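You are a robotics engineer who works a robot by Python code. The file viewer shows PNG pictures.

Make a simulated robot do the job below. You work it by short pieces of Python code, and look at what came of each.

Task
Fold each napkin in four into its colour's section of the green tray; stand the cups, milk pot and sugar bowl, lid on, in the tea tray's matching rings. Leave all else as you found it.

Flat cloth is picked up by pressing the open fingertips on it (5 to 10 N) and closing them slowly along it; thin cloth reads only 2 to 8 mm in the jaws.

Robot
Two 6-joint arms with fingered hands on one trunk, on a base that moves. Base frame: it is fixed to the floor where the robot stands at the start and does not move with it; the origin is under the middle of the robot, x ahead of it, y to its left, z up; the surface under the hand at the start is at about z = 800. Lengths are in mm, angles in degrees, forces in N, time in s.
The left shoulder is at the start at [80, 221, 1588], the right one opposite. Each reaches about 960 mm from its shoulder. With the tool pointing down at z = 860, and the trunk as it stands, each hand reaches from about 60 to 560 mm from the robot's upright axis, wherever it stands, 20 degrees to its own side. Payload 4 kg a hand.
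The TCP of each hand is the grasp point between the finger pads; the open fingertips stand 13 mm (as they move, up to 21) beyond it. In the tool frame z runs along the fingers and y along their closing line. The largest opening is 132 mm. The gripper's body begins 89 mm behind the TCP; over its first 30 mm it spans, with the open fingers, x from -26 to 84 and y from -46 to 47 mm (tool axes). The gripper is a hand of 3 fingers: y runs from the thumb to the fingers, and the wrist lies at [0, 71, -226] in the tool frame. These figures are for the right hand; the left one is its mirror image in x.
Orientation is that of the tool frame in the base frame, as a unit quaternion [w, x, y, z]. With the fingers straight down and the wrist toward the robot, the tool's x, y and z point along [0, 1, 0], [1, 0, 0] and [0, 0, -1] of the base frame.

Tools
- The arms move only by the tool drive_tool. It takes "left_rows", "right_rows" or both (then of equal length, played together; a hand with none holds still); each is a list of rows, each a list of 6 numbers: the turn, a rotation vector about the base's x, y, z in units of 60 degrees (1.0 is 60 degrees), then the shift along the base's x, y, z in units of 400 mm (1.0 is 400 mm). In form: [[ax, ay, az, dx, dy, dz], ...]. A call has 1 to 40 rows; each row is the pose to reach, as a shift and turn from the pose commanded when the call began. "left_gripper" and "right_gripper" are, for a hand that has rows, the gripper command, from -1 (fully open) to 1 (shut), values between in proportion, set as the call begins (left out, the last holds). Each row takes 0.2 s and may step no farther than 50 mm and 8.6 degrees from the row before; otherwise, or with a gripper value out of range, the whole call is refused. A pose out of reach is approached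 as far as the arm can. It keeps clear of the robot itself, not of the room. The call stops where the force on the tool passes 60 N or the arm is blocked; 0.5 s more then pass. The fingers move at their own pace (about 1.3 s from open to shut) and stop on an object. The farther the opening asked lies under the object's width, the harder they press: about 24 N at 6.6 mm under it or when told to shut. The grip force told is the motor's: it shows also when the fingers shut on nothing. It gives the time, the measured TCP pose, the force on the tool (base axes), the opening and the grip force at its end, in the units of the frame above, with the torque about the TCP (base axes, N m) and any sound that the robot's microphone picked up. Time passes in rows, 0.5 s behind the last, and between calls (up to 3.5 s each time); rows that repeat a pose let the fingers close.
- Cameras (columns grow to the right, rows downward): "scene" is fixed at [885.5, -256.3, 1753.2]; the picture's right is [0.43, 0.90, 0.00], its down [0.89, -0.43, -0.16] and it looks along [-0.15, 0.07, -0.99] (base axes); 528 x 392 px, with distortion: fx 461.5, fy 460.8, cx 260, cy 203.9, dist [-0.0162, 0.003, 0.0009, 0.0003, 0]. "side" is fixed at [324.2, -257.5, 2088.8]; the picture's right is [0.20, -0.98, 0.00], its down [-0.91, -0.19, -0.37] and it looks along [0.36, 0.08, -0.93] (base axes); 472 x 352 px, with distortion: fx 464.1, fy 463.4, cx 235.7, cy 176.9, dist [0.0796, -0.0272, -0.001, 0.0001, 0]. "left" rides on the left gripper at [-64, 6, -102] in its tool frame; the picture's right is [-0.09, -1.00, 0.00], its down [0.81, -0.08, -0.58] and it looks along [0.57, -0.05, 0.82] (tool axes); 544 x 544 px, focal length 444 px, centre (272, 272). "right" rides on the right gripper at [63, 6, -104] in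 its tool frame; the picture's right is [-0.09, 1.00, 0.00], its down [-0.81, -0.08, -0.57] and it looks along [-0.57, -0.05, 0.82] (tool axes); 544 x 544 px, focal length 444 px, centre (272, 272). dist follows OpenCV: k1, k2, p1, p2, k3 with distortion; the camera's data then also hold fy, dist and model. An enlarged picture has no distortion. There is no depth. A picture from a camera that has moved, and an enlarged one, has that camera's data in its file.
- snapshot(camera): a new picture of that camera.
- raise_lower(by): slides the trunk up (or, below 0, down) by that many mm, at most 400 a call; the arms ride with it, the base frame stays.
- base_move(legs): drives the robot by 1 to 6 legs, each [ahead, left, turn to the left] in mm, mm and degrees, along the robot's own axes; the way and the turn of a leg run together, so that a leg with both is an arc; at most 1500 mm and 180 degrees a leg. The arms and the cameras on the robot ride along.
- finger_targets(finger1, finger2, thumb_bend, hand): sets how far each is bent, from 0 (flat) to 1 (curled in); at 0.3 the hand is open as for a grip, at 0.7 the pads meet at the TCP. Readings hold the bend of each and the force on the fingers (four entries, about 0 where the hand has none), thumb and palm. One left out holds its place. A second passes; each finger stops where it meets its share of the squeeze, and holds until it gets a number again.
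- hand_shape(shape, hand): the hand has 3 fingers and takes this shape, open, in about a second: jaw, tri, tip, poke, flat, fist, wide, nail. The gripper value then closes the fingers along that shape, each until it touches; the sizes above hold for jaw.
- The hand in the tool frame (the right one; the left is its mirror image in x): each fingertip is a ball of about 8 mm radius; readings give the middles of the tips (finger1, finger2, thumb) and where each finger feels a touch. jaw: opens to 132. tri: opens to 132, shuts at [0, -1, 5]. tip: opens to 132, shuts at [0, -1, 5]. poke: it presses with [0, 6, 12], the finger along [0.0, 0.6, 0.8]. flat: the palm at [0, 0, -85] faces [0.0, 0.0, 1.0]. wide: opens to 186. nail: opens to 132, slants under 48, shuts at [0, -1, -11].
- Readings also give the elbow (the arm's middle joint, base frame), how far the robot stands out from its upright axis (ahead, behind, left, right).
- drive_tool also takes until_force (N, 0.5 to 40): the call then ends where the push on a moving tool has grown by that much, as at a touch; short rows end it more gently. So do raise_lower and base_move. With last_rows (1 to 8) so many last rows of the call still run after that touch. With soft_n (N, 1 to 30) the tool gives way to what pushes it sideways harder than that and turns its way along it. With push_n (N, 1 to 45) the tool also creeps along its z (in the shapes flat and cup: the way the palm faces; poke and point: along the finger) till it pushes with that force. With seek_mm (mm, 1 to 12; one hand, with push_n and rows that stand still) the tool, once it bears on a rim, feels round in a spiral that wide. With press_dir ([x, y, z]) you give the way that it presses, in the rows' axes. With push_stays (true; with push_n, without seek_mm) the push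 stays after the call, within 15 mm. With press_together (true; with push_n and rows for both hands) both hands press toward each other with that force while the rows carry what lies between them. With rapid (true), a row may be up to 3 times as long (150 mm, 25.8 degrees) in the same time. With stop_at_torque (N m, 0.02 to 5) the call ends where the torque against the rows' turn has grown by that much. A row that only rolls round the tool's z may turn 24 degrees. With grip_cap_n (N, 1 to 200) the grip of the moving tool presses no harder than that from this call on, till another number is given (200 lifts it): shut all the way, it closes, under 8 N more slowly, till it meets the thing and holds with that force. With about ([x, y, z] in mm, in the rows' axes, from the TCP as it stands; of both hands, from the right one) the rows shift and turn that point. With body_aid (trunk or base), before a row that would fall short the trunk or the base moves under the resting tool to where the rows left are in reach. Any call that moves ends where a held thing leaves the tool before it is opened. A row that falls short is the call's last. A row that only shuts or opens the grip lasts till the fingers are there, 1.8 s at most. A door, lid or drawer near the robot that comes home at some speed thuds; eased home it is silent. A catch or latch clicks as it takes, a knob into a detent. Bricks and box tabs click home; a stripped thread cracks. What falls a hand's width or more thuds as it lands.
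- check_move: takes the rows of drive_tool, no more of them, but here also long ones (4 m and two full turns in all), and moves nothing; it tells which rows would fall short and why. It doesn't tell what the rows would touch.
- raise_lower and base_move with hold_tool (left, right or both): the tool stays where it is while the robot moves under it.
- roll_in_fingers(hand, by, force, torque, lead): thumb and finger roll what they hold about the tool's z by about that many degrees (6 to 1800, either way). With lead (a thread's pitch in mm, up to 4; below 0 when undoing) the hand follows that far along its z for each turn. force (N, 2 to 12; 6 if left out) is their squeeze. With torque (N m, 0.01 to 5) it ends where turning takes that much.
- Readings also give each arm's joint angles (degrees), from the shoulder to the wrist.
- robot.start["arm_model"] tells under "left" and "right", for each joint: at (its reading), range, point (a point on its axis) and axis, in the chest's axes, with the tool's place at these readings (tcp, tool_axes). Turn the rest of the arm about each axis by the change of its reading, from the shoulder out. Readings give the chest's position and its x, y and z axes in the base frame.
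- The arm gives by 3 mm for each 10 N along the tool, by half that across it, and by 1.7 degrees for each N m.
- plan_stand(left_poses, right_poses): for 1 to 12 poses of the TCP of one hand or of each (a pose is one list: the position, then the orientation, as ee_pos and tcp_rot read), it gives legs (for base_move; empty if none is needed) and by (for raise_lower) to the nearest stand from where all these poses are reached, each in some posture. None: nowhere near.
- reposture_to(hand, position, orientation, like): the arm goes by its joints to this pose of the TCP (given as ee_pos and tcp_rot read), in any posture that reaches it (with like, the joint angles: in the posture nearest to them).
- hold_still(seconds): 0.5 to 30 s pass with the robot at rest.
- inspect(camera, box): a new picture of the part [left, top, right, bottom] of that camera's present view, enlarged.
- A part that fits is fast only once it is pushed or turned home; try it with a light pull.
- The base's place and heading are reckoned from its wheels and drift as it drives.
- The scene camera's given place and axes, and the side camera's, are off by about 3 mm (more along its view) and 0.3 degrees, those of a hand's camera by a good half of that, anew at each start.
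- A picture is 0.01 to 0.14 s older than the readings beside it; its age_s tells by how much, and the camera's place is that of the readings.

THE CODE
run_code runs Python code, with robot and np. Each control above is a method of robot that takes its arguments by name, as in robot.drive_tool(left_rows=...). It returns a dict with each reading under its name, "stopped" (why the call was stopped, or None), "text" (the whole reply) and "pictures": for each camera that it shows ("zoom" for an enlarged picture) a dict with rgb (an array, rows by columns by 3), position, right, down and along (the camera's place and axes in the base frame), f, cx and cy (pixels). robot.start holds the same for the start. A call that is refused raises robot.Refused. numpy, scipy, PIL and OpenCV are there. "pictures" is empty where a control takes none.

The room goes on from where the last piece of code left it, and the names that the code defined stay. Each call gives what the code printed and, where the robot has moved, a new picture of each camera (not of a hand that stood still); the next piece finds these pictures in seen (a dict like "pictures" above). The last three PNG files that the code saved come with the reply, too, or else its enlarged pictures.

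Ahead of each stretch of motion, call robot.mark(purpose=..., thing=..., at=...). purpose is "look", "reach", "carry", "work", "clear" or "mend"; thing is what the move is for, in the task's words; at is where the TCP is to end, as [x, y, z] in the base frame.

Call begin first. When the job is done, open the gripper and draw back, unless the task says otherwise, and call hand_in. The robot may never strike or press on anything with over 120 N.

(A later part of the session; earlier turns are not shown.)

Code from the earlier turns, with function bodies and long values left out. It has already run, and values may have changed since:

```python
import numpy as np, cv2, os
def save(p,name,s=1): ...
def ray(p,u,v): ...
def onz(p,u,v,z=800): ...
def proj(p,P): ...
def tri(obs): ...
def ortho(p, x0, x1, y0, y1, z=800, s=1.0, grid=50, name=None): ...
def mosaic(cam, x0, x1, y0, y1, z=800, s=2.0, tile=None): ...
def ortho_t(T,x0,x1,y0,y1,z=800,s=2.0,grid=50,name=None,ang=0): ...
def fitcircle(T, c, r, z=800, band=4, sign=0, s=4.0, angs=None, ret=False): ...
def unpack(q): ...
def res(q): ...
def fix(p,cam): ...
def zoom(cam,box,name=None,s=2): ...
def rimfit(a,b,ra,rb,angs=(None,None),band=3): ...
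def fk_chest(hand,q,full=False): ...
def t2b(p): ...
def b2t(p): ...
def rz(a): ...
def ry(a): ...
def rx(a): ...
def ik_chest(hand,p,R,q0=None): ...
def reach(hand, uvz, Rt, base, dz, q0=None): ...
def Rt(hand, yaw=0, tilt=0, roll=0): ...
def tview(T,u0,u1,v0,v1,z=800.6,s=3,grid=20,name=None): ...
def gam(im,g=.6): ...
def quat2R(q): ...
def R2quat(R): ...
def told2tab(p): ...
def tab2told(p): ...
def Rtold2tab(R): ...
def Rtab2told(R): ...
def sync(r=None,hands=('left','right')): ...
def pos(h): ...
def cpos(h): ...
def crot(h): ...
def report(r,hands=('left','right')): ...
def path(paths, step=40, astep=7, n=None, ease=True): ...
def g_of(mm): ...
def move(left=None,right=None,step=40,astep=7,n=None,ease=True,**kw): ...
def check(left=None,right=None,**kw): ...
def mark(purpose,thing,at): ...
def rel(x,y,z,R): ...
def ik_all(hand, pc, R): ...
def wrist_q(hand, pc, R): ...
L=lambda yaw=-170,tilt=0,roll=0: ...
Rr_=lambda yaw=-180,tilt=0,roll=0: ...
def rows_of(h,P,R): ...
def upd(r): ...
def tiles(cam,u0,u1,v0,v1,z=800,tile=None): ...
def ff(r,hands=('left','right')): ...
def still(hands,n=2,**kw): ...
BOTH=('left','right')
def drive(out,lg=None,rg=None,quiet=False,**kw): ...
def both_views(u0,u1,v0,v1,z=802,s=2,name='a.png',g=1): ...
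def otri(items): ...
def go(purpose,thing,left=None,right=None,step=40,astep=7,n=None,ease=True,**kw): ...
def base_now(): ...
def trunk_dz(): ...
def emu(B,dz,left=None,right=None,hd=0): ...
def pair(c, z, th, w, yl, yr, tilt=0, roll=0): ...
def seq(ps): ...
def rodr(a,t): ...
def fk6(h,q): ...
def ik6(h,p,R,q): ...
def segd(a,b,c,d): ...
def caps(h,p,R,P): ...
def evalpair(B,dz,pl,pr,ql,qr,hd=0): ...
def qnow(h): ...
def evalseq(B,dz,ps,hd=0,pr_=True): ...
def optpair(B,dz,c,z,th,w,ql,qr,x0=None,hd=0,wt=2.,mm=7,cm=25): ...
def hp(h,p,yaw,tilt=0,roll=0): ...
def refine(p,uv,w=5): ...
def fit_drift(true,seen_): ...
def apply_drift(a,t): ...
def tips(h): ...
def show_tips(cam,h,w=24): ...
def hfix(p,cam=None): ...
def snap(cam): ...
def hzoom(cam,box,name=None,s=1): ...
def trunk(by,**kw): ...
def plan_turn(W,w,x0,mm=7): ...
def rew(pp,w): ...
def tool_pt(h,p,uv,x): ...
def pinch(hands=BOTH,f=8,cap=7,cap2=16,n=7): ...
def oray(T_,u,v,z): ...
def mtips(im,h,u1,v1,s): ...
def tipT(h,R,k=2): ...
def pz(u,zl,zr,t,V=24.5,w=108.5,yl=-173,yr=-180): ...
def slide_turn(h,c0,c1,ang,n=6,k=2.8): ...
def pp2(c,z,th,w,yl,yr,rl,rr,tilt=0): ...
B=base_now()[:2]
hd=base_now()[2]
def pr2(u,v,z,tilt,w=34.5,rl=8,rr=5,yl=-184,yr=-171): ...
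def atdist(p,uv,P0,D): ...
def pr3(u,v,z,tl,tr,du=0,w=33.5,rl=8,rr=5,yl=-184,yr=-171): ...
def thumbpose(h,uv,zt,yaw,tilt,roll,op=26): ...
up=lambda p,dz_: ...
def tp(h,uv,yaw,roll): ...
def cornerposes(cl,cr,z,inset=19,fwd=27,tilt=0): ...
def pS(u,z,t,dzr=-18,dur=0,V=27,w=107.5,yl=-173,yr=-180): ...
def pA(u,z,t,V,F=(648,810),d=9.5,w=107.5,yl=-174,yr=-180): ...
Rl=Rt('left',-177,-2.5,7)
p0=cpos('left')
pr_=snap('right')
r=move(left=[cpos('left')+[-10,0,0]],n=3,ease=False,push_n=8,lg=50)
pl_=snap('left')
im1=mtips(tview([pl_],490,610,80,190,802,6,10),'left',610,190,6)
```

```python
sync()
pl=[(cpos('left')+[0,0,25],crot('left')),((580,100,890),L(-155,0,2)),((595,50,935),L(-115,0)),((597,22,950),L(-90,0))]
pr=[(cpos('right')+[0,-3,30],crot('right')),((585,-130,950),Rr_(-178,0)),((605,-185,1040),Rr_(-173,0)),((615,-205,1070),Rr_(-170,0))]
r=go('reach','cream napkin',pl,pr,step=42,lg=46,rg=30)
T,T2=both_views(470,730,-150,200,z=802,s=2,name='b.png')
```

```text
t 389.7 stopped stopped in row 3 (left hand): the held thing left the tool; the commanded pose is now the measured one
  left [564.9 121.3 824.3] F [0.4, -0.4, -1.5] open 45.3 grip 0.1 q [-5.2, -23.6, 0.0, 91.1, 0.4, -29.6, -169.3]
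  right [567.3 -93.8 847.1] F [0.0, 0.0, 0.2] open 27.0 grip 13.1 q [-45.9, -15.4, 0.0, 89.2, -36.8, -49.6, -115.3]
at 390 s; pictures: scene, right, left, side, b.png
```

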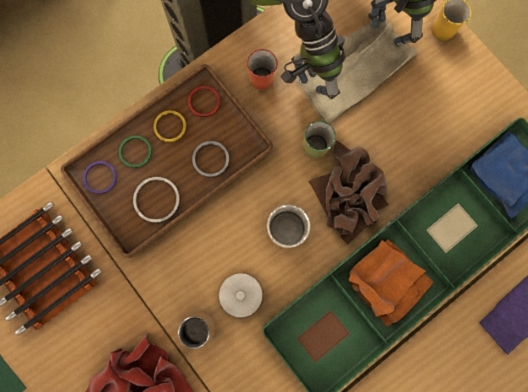

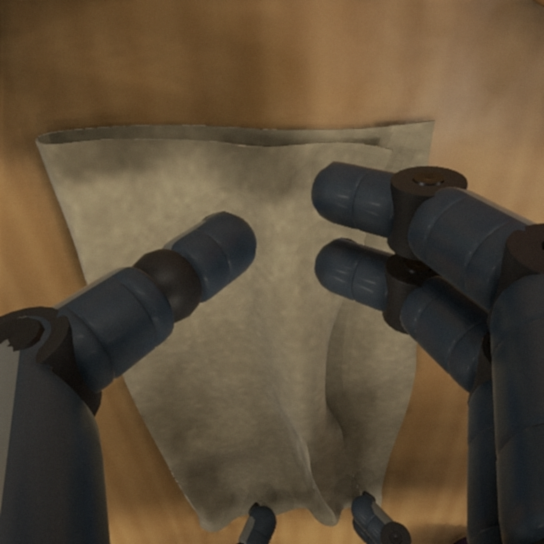

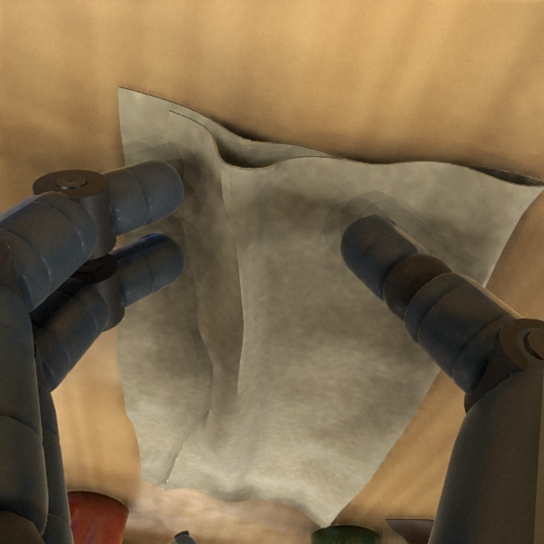

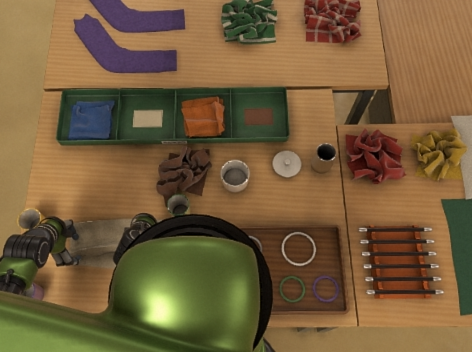

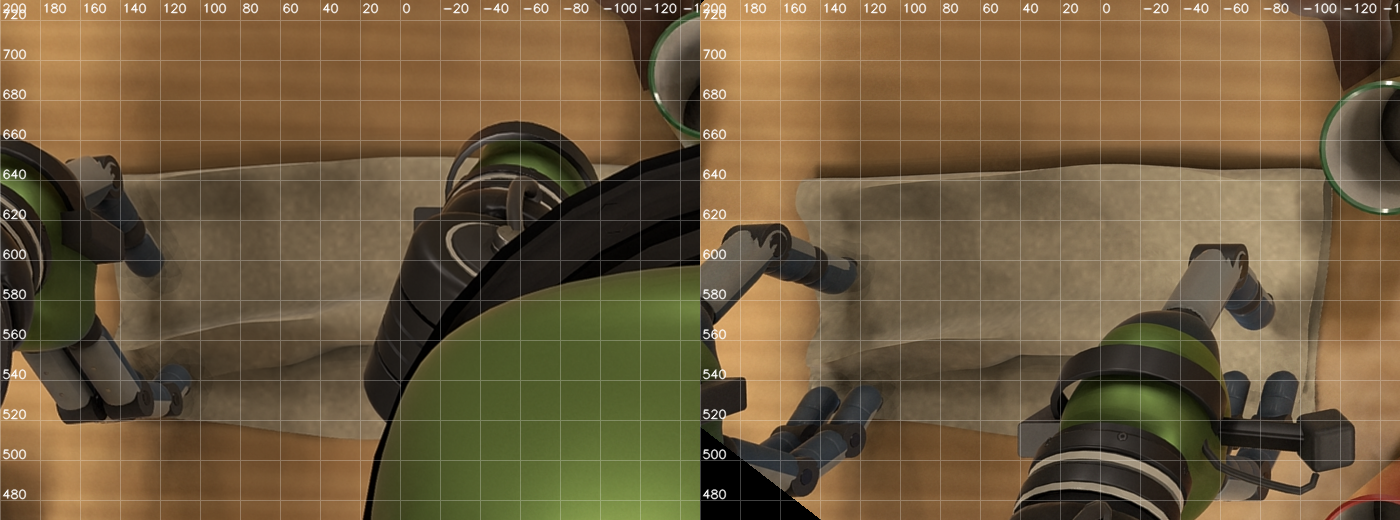

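```python
a=hzoom('left',[100,260,340,500]);b=hzoom('right',[210,290,450,530]);save(gam(np.hstack([a['rgb'],b['rgb']]),1.1),'a.png',1.4)
pl_=snap('left');pr_=snap('right')
T=tiles('side',490,680,-10,170,tile=45);T2=tiles('scene',490,680,-120,170,tile=45)
def con(im): 
    f=im.astype(float);m=cv2.GaussianBlur(f,(0,0),25);return np.clip(m+(f-m)*2.2,0,255).astype(np.uint8)
save(np.hstack([con(tview(T,490,680,-10,170,803,4,10)),con(tview(T2,490,680,-40,170,803,4,10))]),'b.png')
```

```text
at 390 s; pictures: a.png, b.png
```

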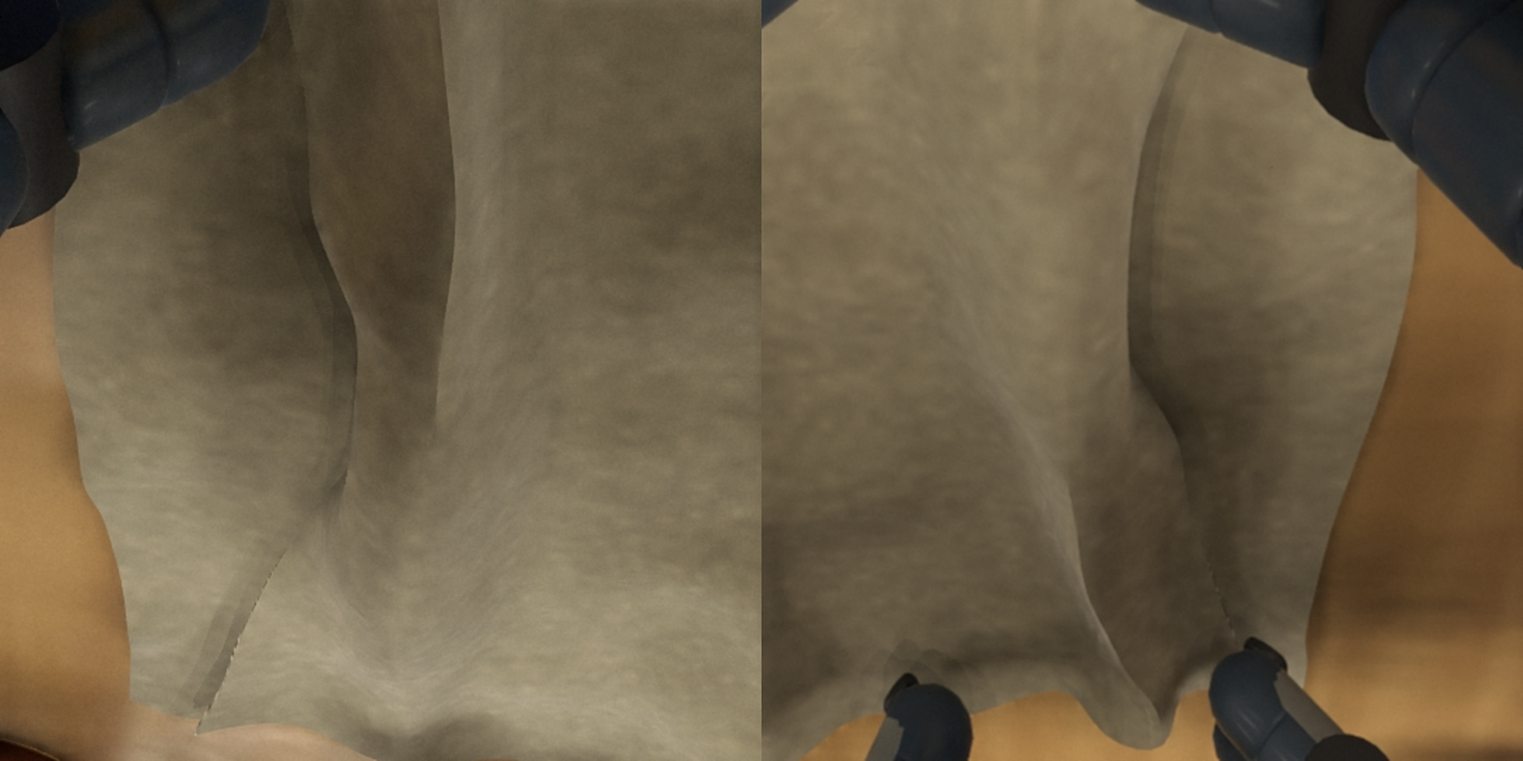

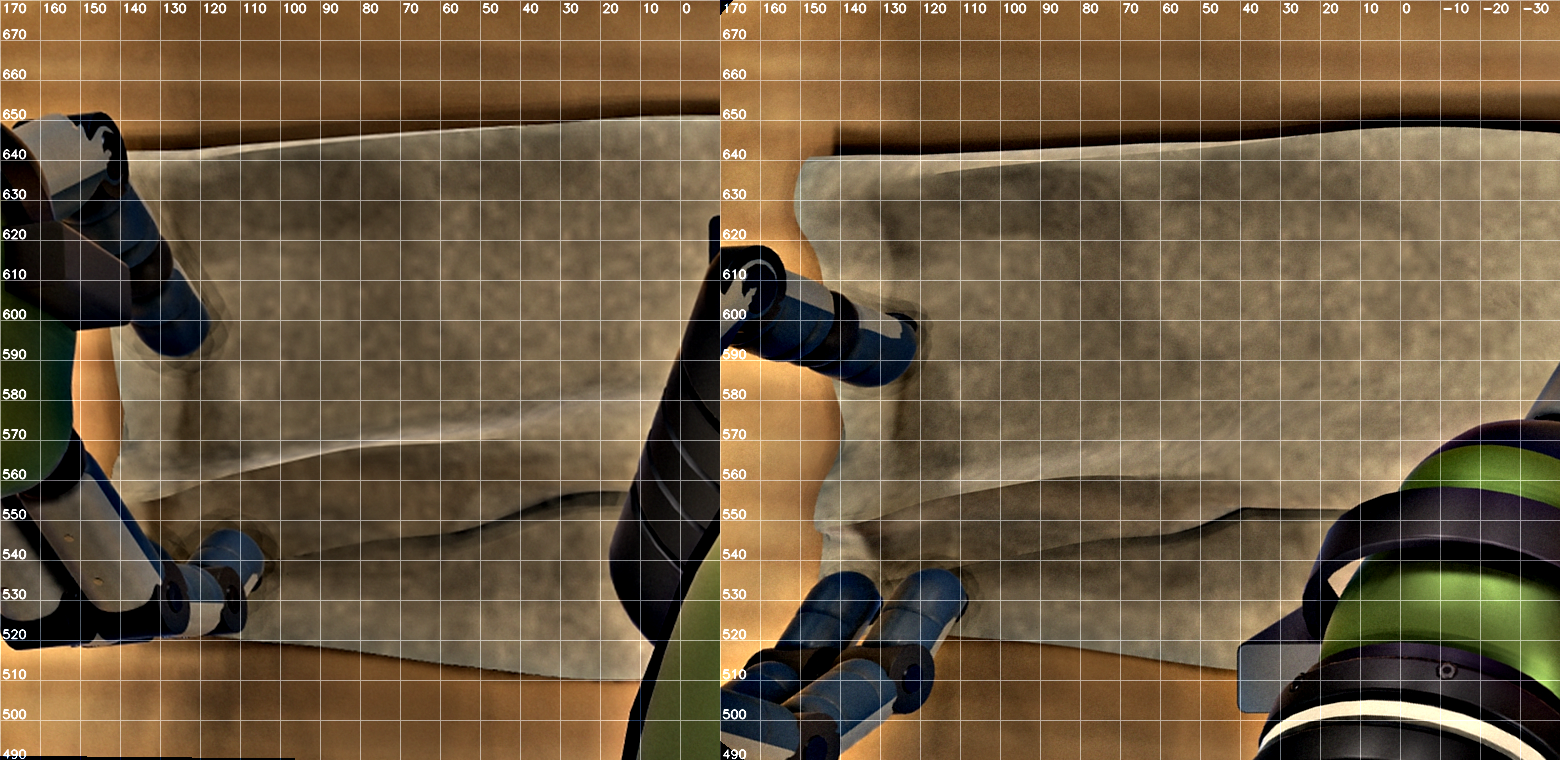

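```python
sync()
pl=[(cpos('left')+[2,-3,22],crot('left')),((580,100,890),L(-155,0,2)),((595,50,935),L(-115,0)),((603,20,950),L(-90,0))]
pr=[(cpos('right')+[3,-8,32],crot('right')),((585,-130,950),Rr_(-178,0)),((605,-185,1040),Rr_(-173,0)),((615,-205,1070),Rr_(-170,0))]
r=go('reach','cream napkin',pl,pr,step=42)
mark('reach','cream napkin',(603,20,819))
r=trunk(-131)
r=still(['left'],3,push_n=5);ff(r,['left'])
r=go('work','cream napkin',left=slide_turn('left',(584,19),(598,38),-91,k=1.5),astep=7.5,step=20,push_n=5);ff(r,['left'])
_=both_views(440,760,-70,170,g=.9)
```

```text
t 394.5 stopped None
  left [603.   19.9 949.4] F [0.8, -0.7, -1.1] open 45.6 grip 0.0 q [-37.0, -4.2, 0.0, 96.5, -34.7, -114.3, -61.7]
  right [ 615.3 -205.2 1069.4] F [0.3, -0.4, -0.1] open 29.4 grip 0.1 q [-21.2, -20.0, 0.0, 130.6, -20.3, -75.7, -149.6]
t 396.7 stopped None
  left [602.2  20.2 818.9] F [0.2, -0.7, 0.0] open 45.6 grip 0.1 q [-37.1, -4.3, 0.0, 96.6, -34.8, -114.4, -61.7]
  right [ 615.1 -204.5  938.5] F [0.1, 0.5, -0.3] open 29.4 grip 0.2 q [-21.3, -20.0, 0.0, 130.5, -20.3, -75.7, -149.5]
dz 141.9000000000001
t 397.6 stopped None
  left [602.2  20.4 815.5] F [-0.1, -1.1, 3.3] open 45.6 grip 0.0 q [-37.0, -4.3, 0.0, 96.0, -34.6, -113.8, -61.5]
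   left fingers [0.0, 0.1, 0.0, 0.1, 0.0, 0.1] tips [[-11.6, 31.2, 5.7], [12.4, 30.3, 4.7], [0.4, -31.7, 4.1]] tq [0.03, 0.03, -0.04]
t 401.3 stopped None
  left [600.3  18.5 815.2] F [1.5, -0.8, 5.9] open 45.3 grip 0.0 q [-33.7, -19.2, 0.0, 109.2, -23.9, -57.2, -140.7]
   left fingers [0.0, 0.1, 0.0, 0.0, 0.0, 0.0] tips [[-11.6, 31.2, 5.7], [12.4, 30.3, 4.7], [0.0, -30.8, 3.4]] tq [-0.07, 0.22, 0.06]
at 401 s; pictures: scene, right, left, side, a.png
```

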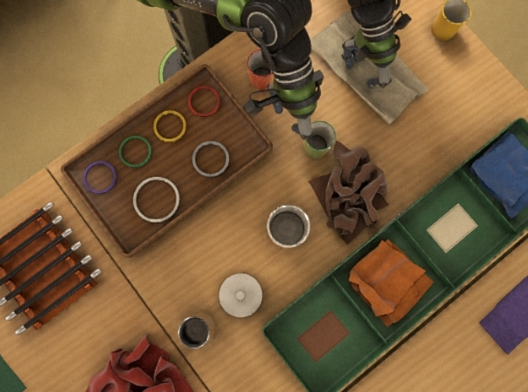

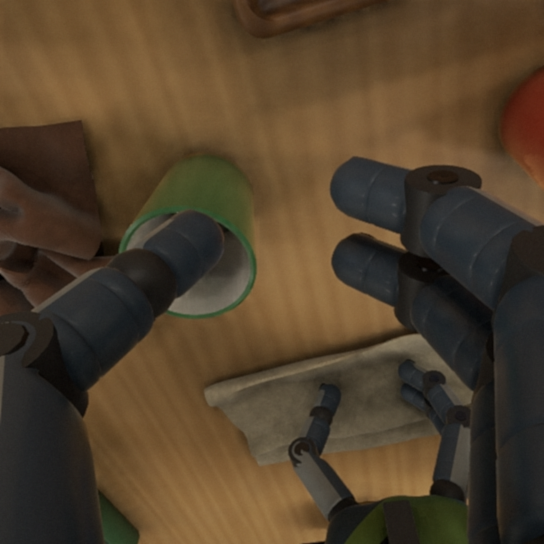

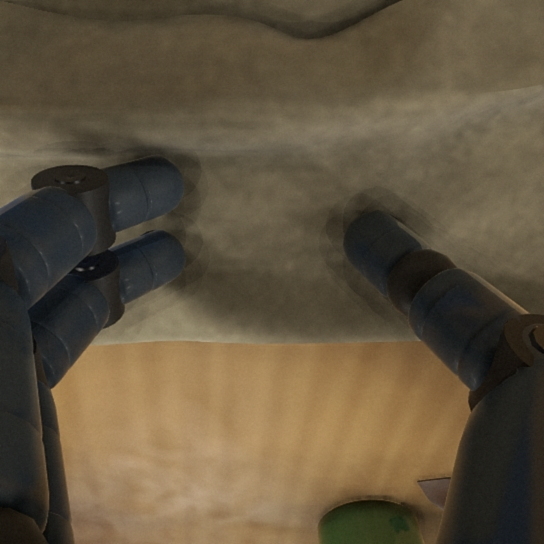

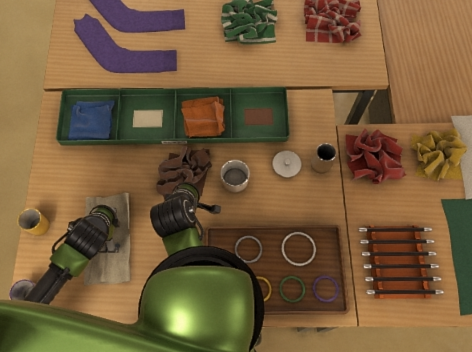

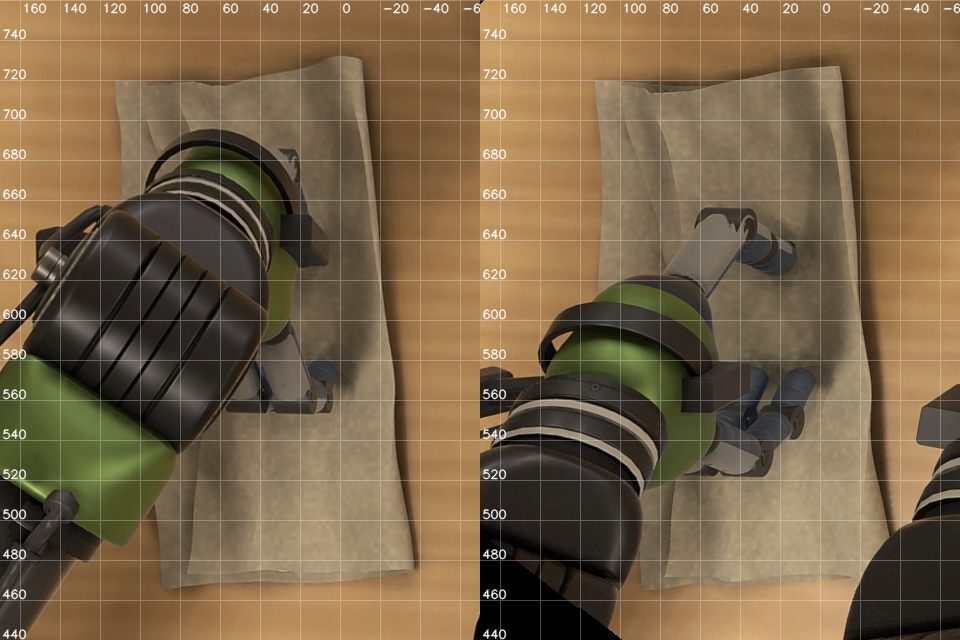

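```python
sync()
a,b=pp2((507.5,21.5),822,3,36,-182,-183,4.5,5)
pl=[(cpos('left')+[0,0,20],crot('left')),((550,48,848),L(-181,0,3)),up(a,16),a]
pr=[((605,-185,938),Rr_(-172,0)),((545,-80,905),Rr_(-181,0,3)),(b[0]+[0,-5,26],b[1]),b]
out=path(dict(left=pl,right=pr),step=35)
c=robot.check_move(**{h+'_rows':rows_of(h,*out[h]) for h in out});print(c['text'][:100]);assert 'every row' in c['text']
k=int(np.argmax(out['left'][0][:,2]>828))+1;print(len(out['left'][0]),k)
mark('reach','cream napkin',a[0])
drive({h:(P[:k],R[:k]) for h,(P,R) in out.items()},quiet=True)
r=drive({h:(P[k:],R[k:]) for h,(P,R) in out.items()},lg=32,rg=32)
pl_=snap('left');pr_=snap('right')
save(gam(np.hstack([mtips(tview([pl_],440,560,10,120,803,6,10),'left',560,120,6),mtips(tview([pr_],440,560,-70,40,803,6,10),'right',560,40,6)]),.9),'b.png')
```

```text
every row is in reach
left fingertips at the last pose, as now bent (base frame): [[449.0, 169.0, 81
10 2
t 405.4 stopped None
  left [505.4  57.7 822.4] F [0.9, -0.5, -1.2] open 31.0 grip 0.0 q [-37.2, -36.2, 0.0, 120.3, -26.6, -51.6, -130.0]
  right [510.1 -14.6 821.8] F [0.8, 0.5, 0.2] open 31.6 grip 0.0 q [-62.8, -17.3, 0.0, 108.7, -33.3, -66.9, -114.6]
at 405 s; pictures: scene, right, left, side, b.png
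```

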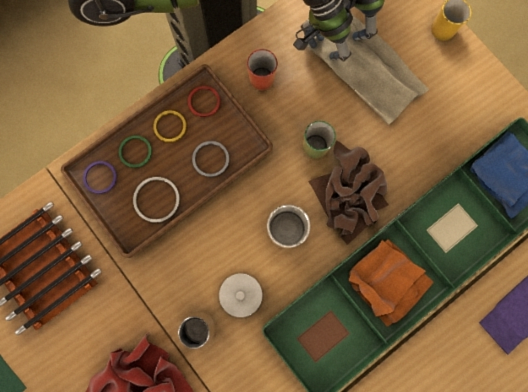

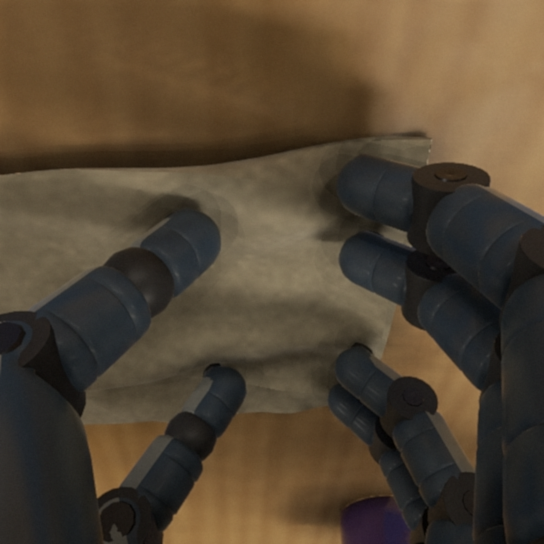

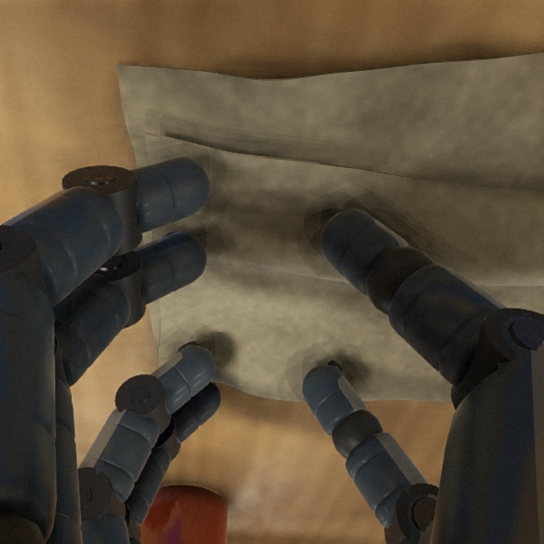

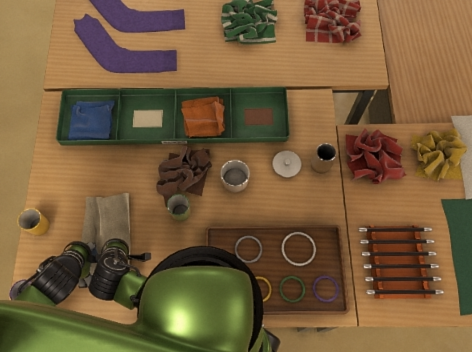

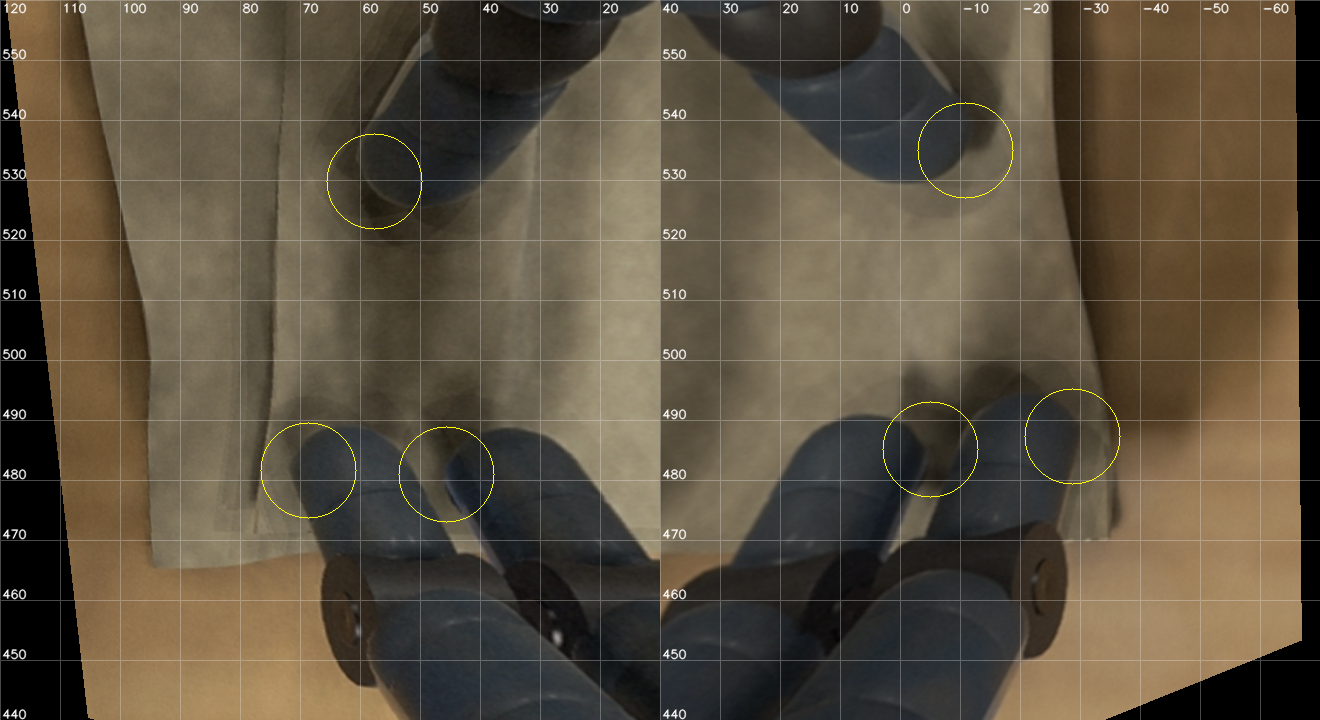

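```python
r=go('reach','cream napkin',[cpos('left')+[0,0,-3.5]],[cpos('right')+[-3.5,1.5,-3]],n=2,ease=False,quiet=True)
r=pinch()
x=snap('left');y=snap('right');save(gam(np.hstack([x['rgb'],y['rgb']]),.9),'a.png')
def pc(u,v,z,t,w=34.3,rl=5,rr=5.5,yl=-181,yr=-182):
    return (np.array([u,v+w,z],float),Rt('left',yl,t,rl)),(np.array([u,v-w,z],float),Rt('right',yr,t,rr))
ps=[pc(506,22,828,0),pc(510,22,865,-3)]
r=go('work','cream napkin',*seq(ps),step=13);ff(r)
x=snap('left');y=snap('right');save(gam(np.hstack([x['rgb'],y['rgb']]),.9),'b.png')
ps=[pc(550,18,935,-10),pc(640,8,1010,-4),pc(740,-10,1045,8),pc(830,-35,1040,16)]
ps2=[pc(880,-48,1028,20),pc(940,-52,1005,28),pc(1000,-52,972,36),pc(1045,-52,935,42),pc(1030,-52,895,40),pc(995,-52,865,28),pc(972,-52,838,12),pc(965,-52,822,0)]
evalseq(B,142,ps+ps2,hd=hd)
```

```text
pressed [(array([505.3,  56.3, 815.5]), [-0.2, 1.2, 6.6], [0.16, 0.26, -0.01]), (array([506.3, -12.1, 814.8]), [0.2, -0.9, 9.0], [-0.23, 0.25, 0.0])]
t 410.4 stopped None
  left [505.7  55.4 816.4] F [-0.2, -0.8, 8.9] open 0.0 grip 7.4 q [-36.8, -35.9, 0.0, 119.0, -26.1, -50.1, -130.0]
  right [506.6 -11.6 815.5] F [0.6, 1.6, 5.5] open 0.0 grip 7.2 q [-63.7, -17.1, 0.0, 107.4, -33.9, -66.3, -113.0]
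   left fingers [0.0, 0.0, 0.1, 0.1, 0.0, 0.1] tips [[-11.7, 10.3, 5.0], [11.6, 7.1, 7.2], [0.2, -7.4, 4.7]] tq [0.03, 0.12, 0.0]
   right fingers [0.0, 0.0, 0.0, 0.0, 0.0, 0.0] tips [[12.1, 13.1, 4.9], [-12.1, 4.9, 6.5], [0.0, -7.3, 4.2]] tq [-0.08, 0.03, -0.05]
t 411.4 stopped None
  left [506.2  55.3 816.5] F [-1.0, -2.1, 4.6] open 0.0 grip 16.4 q [-36.6, -35.9, 0.0, 119.1, -25.9, -50.1, -130.2]
  right [507.  -11.6 815.6] F [1.7, 2.4, 4.4] open 0.0 grip 15.9 q [-63.7, -17.1, 0.0, 107.4, -34.0, -66.3, -112.9]
   left fingers [0.0, 0.1, 0.0, 0.0, 0.0, 0.0] tips [[-12.4, 8.2, 5.5], [12.1, 6.0, 6.6], [-0.2, -6.9, 3.8]] tq [0.03, 0.05, 0.0]
   right fingers [0.0, 0.0, 0.1, 0.0, 0.1, 0.1] tips [[11.4, 8.7, 3.5], [-12.1, 4.9, 6.5], [0.0, -7.3, 4.2]] tq [-0.11, 0.12, -0.04]
t 413.0 stopped None
  left [510.2  57.4 864.8] F [0.5, -1.6, -1.7] open 0.0 grip 15.9 q [-32.7, -35.5, 0.0, 127.6, -17.9, -58.5, -142.1]
  right [509.8 -13.1 864.4] F [-0.5, 1.5, -0.3] open 0.0 grip 15.9 q [-61.4, -15.8, 0.0, 115.2, -29.9, -76.7, -116.8]
   left fingers [0.0, 0.1, 0.0, 0.0, 0.0, 0.0] tips [[-12.4, 8.2, 5.5], [12.1, 6.0, 6.6], [-0.2, -6.9, 3.8]] tq [0.01, 0.05, -0.02]
   right fingers [0.0, 0.0, 0.0, 0.0, 0.1, 0.0] tips [[11.6, 8.1, 2.6], [-12.1, 4.9, 6.5], [-0.2, -5.5, 4.3]] tq [0.03, -0.06, -0.05]
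0 [ -24.  -22.  133.   -8.  -82. -156.] 14 [ -49.   -8.  122.  -18.  -89. -134.] 25 clear -13
1 [ -21.   -7.  133.   -8.  -91. -161.] 11 [ -40.    2.  123.  -18.  -93. -146.] 22 clear -13
2 [ -20.    3.  126.  -11.  -82. -163.] 9 [ -33.    8.  120.  -19.  -83. -153.] 19 clear -13
3 [ -21.   10.  113.  -13.  -68. -161.] 11 [ -25.   12.  110.  -17.  -68. -157.] 15 clear -13
4 [ -21.   15.  103.  -15.  -59. -159.] 13 [ -22.   15.  102.  -16.  -59. -158.] 14 clear -13
5 [ -20.   18.   91.  -20.  -43. -155.] 17 [ -20.   18.   91.  -20.  -43. -156.] 16 clear -13
6 [ -18.   22.   74.  -33.  -24. -143.] 29 [ -18.   22.   74.  -33.  -24. -143.] 29 clear -13
7 [-17.  30.  53. -87. -12. -89.] 51 [-17.  30.  53. -87. -12. -88.] 51 clear -13
8 [ -18.   29.   47. -103.  -13.  -71.] 45 [ -18.   29.   47. -104.  -13.  -71.] 45 clear -13
9 [ -18.   28.   52.  -45.  -17. -127.] 45 [ -18.   28.   52.  -45.  -16. -128.] 44 clear -13
10 [ -17.   34.   44.  -19.  -27. -151.] 21 [ -17.   34.   44.  -18.  -27. -151.] 21 clear -13
11 [ -16.   51.   12.  -14.  -24. -153.] -1 [ -16.   49.   15.  -12.  -25. -155.] 13 clear -13
at 413 s; pictures: scene, right, left, side, a.png, b.png
```

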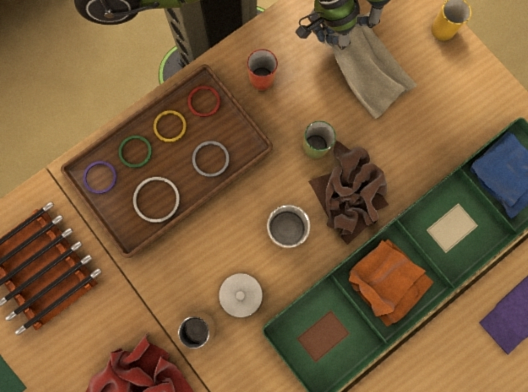

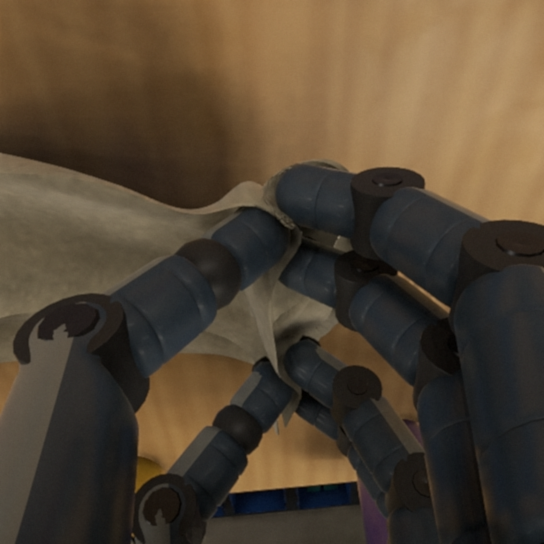

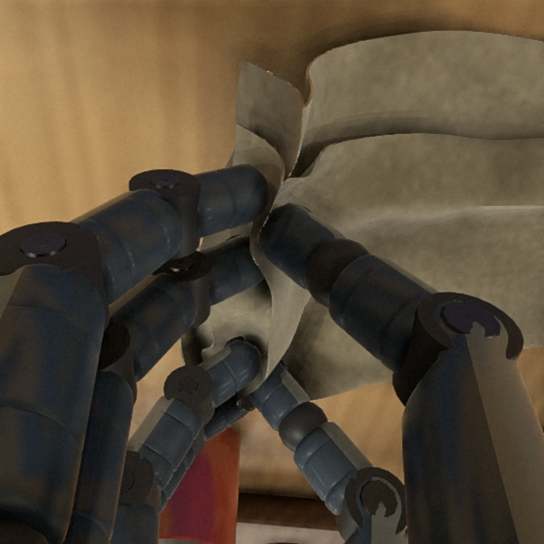

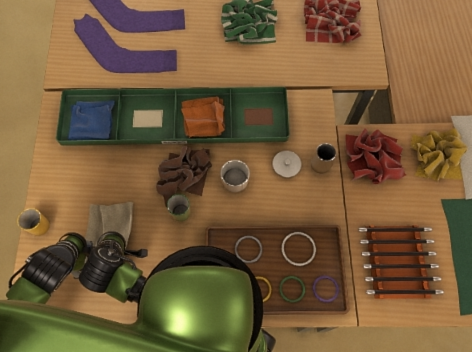

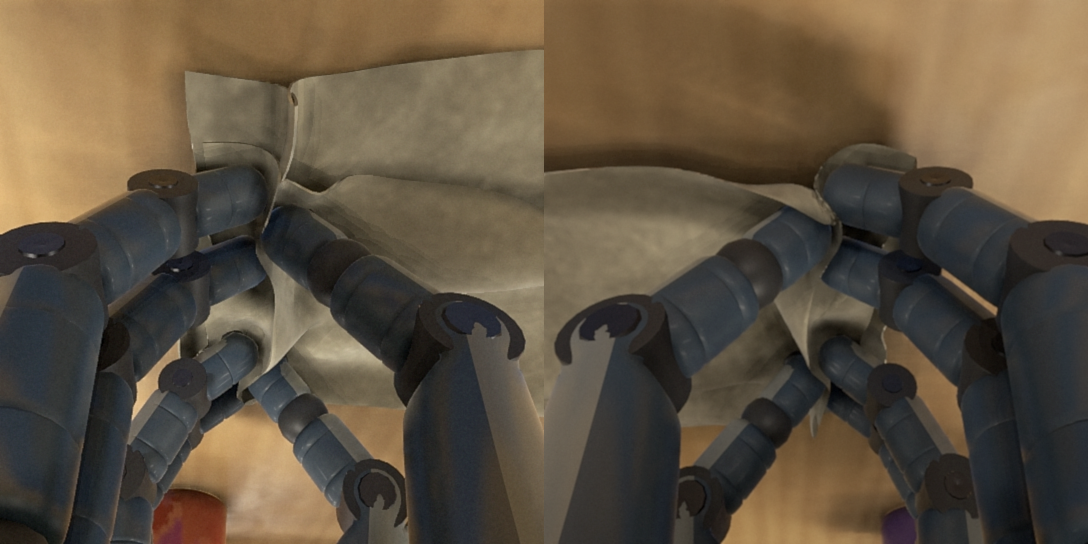

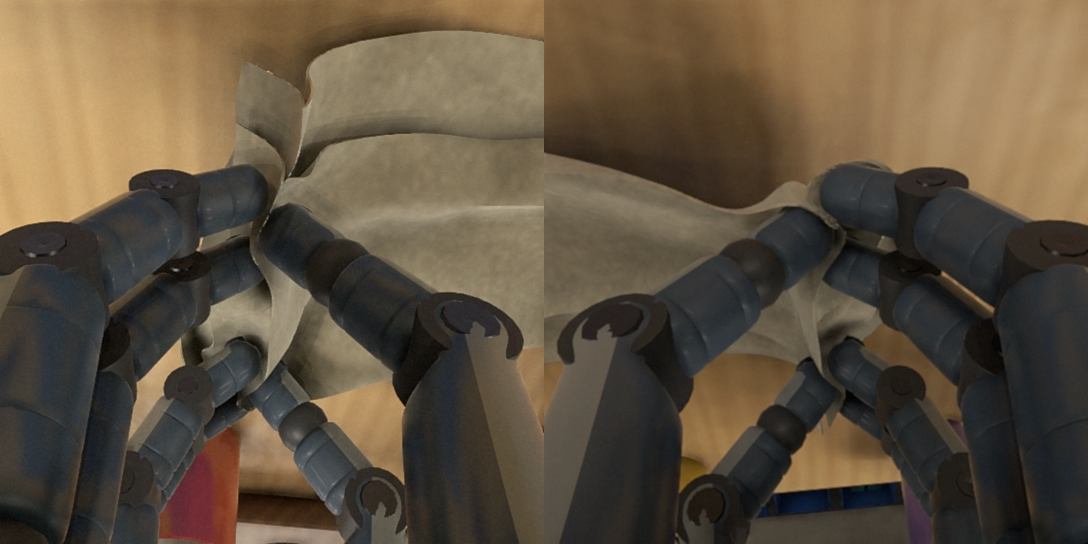

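```python
ps=[pc(550,18,935,-10),pc(640,10,1010,-4),pc(740,-4,1045,8),pc(835,-25,1036,16)]
r=go('carry','cream napkin',*seq(ps),step=32);ff(r)
pl_=snap('left');pr_=snap('right');save(gam(np.hstack([pl_['rgb'],pr_['rgb']]),.9),'a.png')
ps_=zoom('scene',[370,90,528,207]);save(gam(ps_['rgb'],.9),'b.png',2)
```

```text
t 416.7 stopped None
  left [ 835.6   10.6 1035.9] F [1.1, -1.7, -1.3] open 0.0 grip 16.1 q [-19.0, 9.3, 0.0, 113.2, -12.2, -67.3, -162.6]
  right [ 835.   -60.  1035.3] F [-0.6, 2.5, -0.1] open 0.0 grip 15.2 q [-27.1, 12.7, 0.0, 108.6, -19.1, -67.9, -155.1]
   left fingers [0.1, 0.0, 0.1, 0.0, 0.1, 0.1] tips [[-12.4, 8.2, 5.5], [12.1, 6.0, 6.6], [-0.2, -6.9, 3.8]] tq [0.02, 0.06, -0.01]
   right fingers [0.1, 0.0, 0.0, 0.1, 0.1, 0.0] tips [[11.6, 8.1, 2.6], [-12.1, 4.9, 6.5], [-0.2, -5.5, 4.3]] tq [-0.07, -0.05, -0.05]
at 417 s; pictures: scene, right, left, side, a.png, b.png
```

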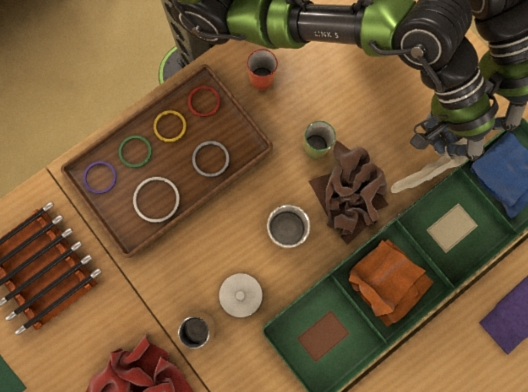

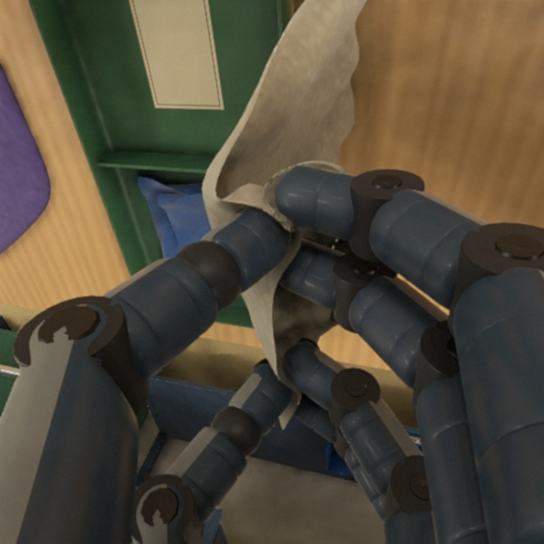

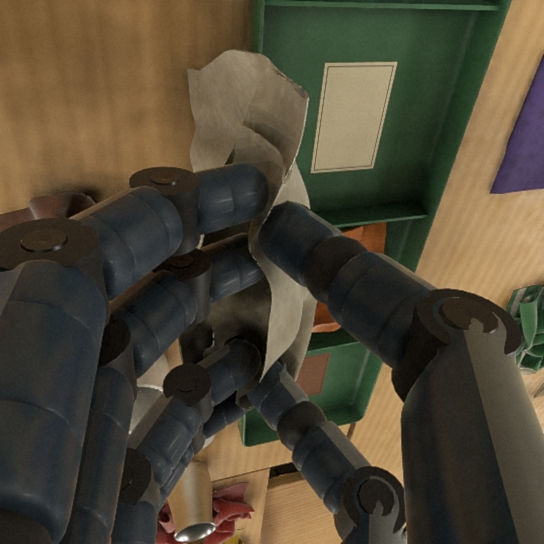

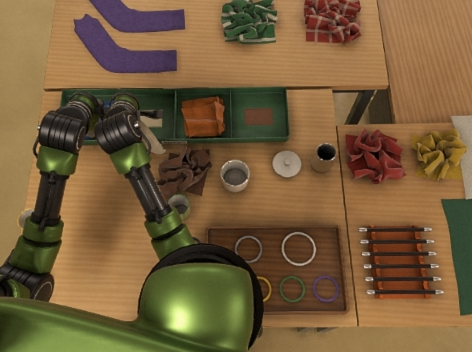

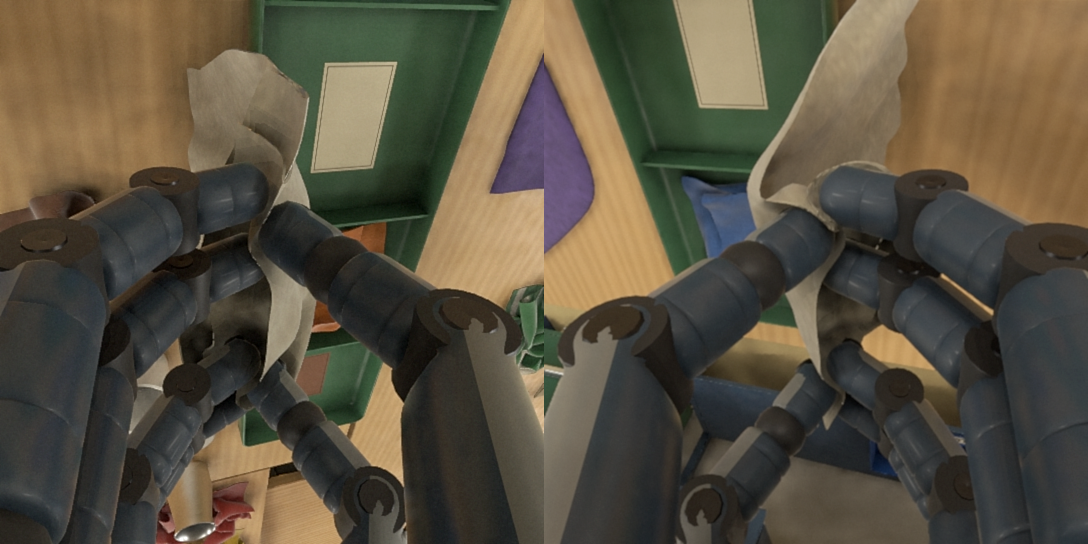

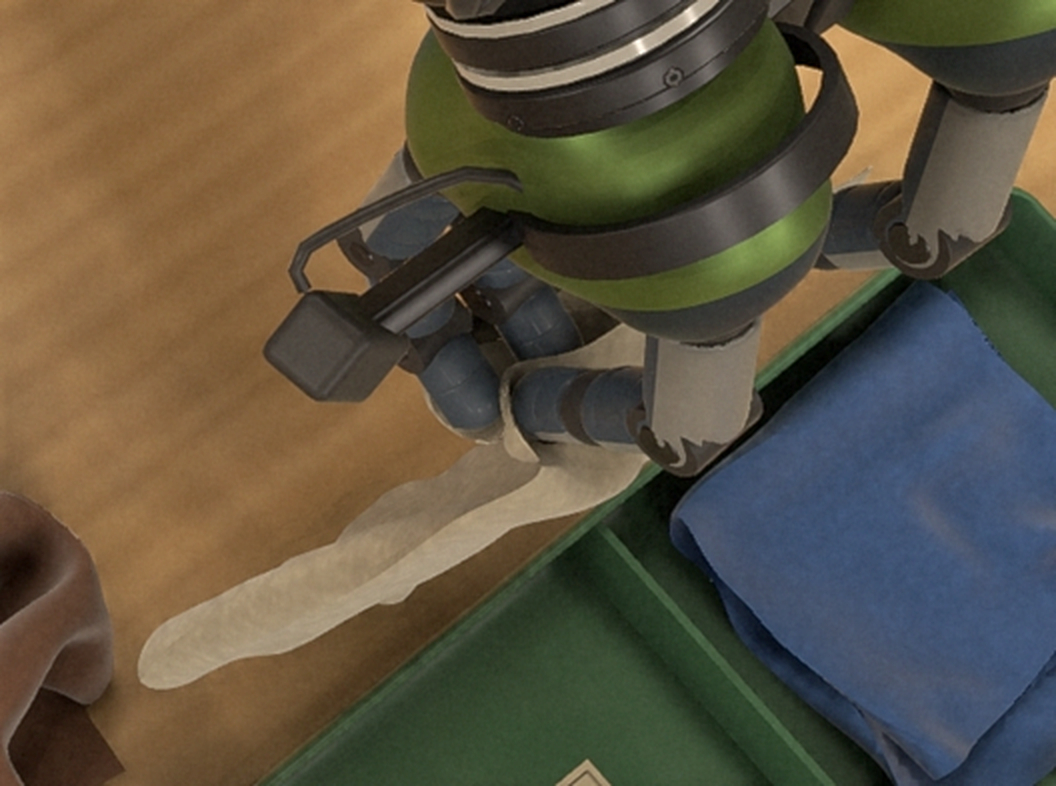

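```python
pl_=snap('left');pr_=snap('right');ps_=zoom('scene',[370,90,528,207]);pd=zoom('side',[110,110,190,170]);save(gam(pd['rgb'],.9),'a.png',2)
for D in (195,205,215): print(atdist(pl_,(188,70),pos('left'),D).round(0),atdist(ps_,(150/2,670/2),pos('right'),D).round(0),[b2t(onz(ps_,75,335,z)).round(0) for z in (1036-D,)])
print(b2t(pr_['position']),[b2t(onz(pr_,353,120,z)).round(0) for z in (830,850)],[b2t(onz(pr_,340,165,z)).round(0) for z in (830,850)])
```

```text
[842.  -1. 841.] [ 839. -113.  848.] [array([ 840., -111.,  841.])]
[843.  -4. 832.] [ 840. -109.  836.] [array([ 840., -107.,  831.])]
[844.  -6. 822.] [ 840. -105.  825.] [array([ 840., -104.,  821.])]
[ 806.97 -130.3  1126.92] [array([844., -12., 830.]), array([841., -20., 850.])] [array([851.,  22., 830.]), array([848.,  12., 850.])]
at 418 s; pictures: a.png
```

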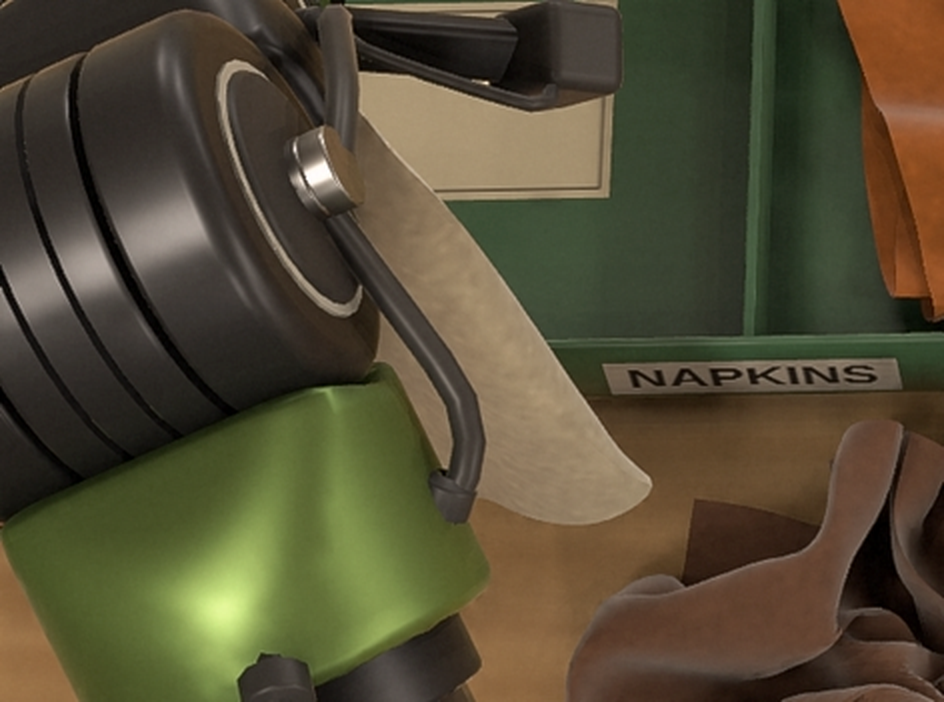

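```python
mark('carry','cream napkin',pos('left'))
r=trunk(-60,hold_tool='both')
def pcs(u,v,z,t,dzr=-10,dur=0,**k):
    a,b=pc(u,v,z,t,**k);a[0][2]-=dzr/2;b[0][2]+=dzr/2;a[0][0]-=dur/2;b[0][0]+=dur/2;return a,b
ps=[pcs(865,-44,1022,18),pcs(905,-58,1011,22),pcs(955,-62,988,29),pcs(1005,-62,950,36),pcs(1042,-62,914,40)]
evalseq(B,202,ps,hd=hd)
r=go('carry','cream napkin',*seq(ps),step=20);ff(r)
pl_=snap('left');pr_=snap('right');save(gam(np.hstack([pl_['rgb'],pr_['rgb']]),.8),'a.png')
T=tiles('side',870,1090,-160,50,tile=60);T2=tiles('scene',870,1090,-160,50,tile=60)
save(gam(np.hstack([tview(T,870,1090,-160,50,808,3.5,10),tview(T2,870,1090,-160,50,808,3.5,10)]),.8),'b.png')
```

```text
t 419.1 stopped None
  left [ 835.7   10.1 1035.8] F [0.8, -1.7, -1.4] open 0.0 grip 16.3 q [-19.1, 14.1, 0.0, 118.2, -11.6, -76.8, -164.6]
  right [ 835.4  -60.1 1035.8] F [-0.9, 2.7, -0.3] open 0.0 grip 16.3 q [-27.1, 17.2, 0.0, 113.6, -18.2, -77.0, -158.2]
dz 201.9000000000001
0 [ -21.   18.  110.  -13.  -71. -162.] 10 [ -23.   18.  108.  -15.  -70. -160.] 12 clear -12
1 [ -21.   20.  103.  -16.  -62. -160.] 12 [ -20.   19.  103.  -14.  -61. -161.] 11 clear -12
2 [ -20.   22.   93.  -19.  -48. -157.] 15 [ -18.   20.   93.  -17.  -46. -159.] 13 clear -12
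3 [ -19.   24.   78.  -28.  -30. -148.] 24 [ -17.   23.   79.  -25.  -28. -151.] 21 clear -12
4 [ -18.   29.   63.  -48.  -18. -127.] 45 [ -16.   28.   63.  -46.  -15. -130.] 42 clear -12
t 423.8 stopped None
  left [1041.5  -27.   919.2] F [1.8, -3.5, -1.0] open 0.0 grip 15.8 q [-18.0, 27.2, 0.0, 65.6, -45.9, -18.3, -130.0]
  right [1041.   -96.7  908.9] F [-1.8, 4.5, -0.7] open 0.0 grip 15.9 q [-16.8, 26.5, 0.0, 65.1, -45.0, -16.3, -131.2]
   left fingers [0.0, 0.1, 0.0, 0.0, 0.2, 0.0] tips [[-11.5, 7.4, 5.1], [11.9, 5.7, 6.6], [0.2, -5.8, 3.5]] tq [0.22, 0.12, 0.2]
   right fingers [0.0, 0.0, 0.1, 0.0, 0.0, 0.0] tips [[11.6, 8.1, 2.6], [-12.1, 4.9, 6.5], [-0.2, -5.5, 4.3]] tq [-0.11, -0.26, -0.32]
at 424 s; pictures: scene, right, left, side, a.png, b.png
```

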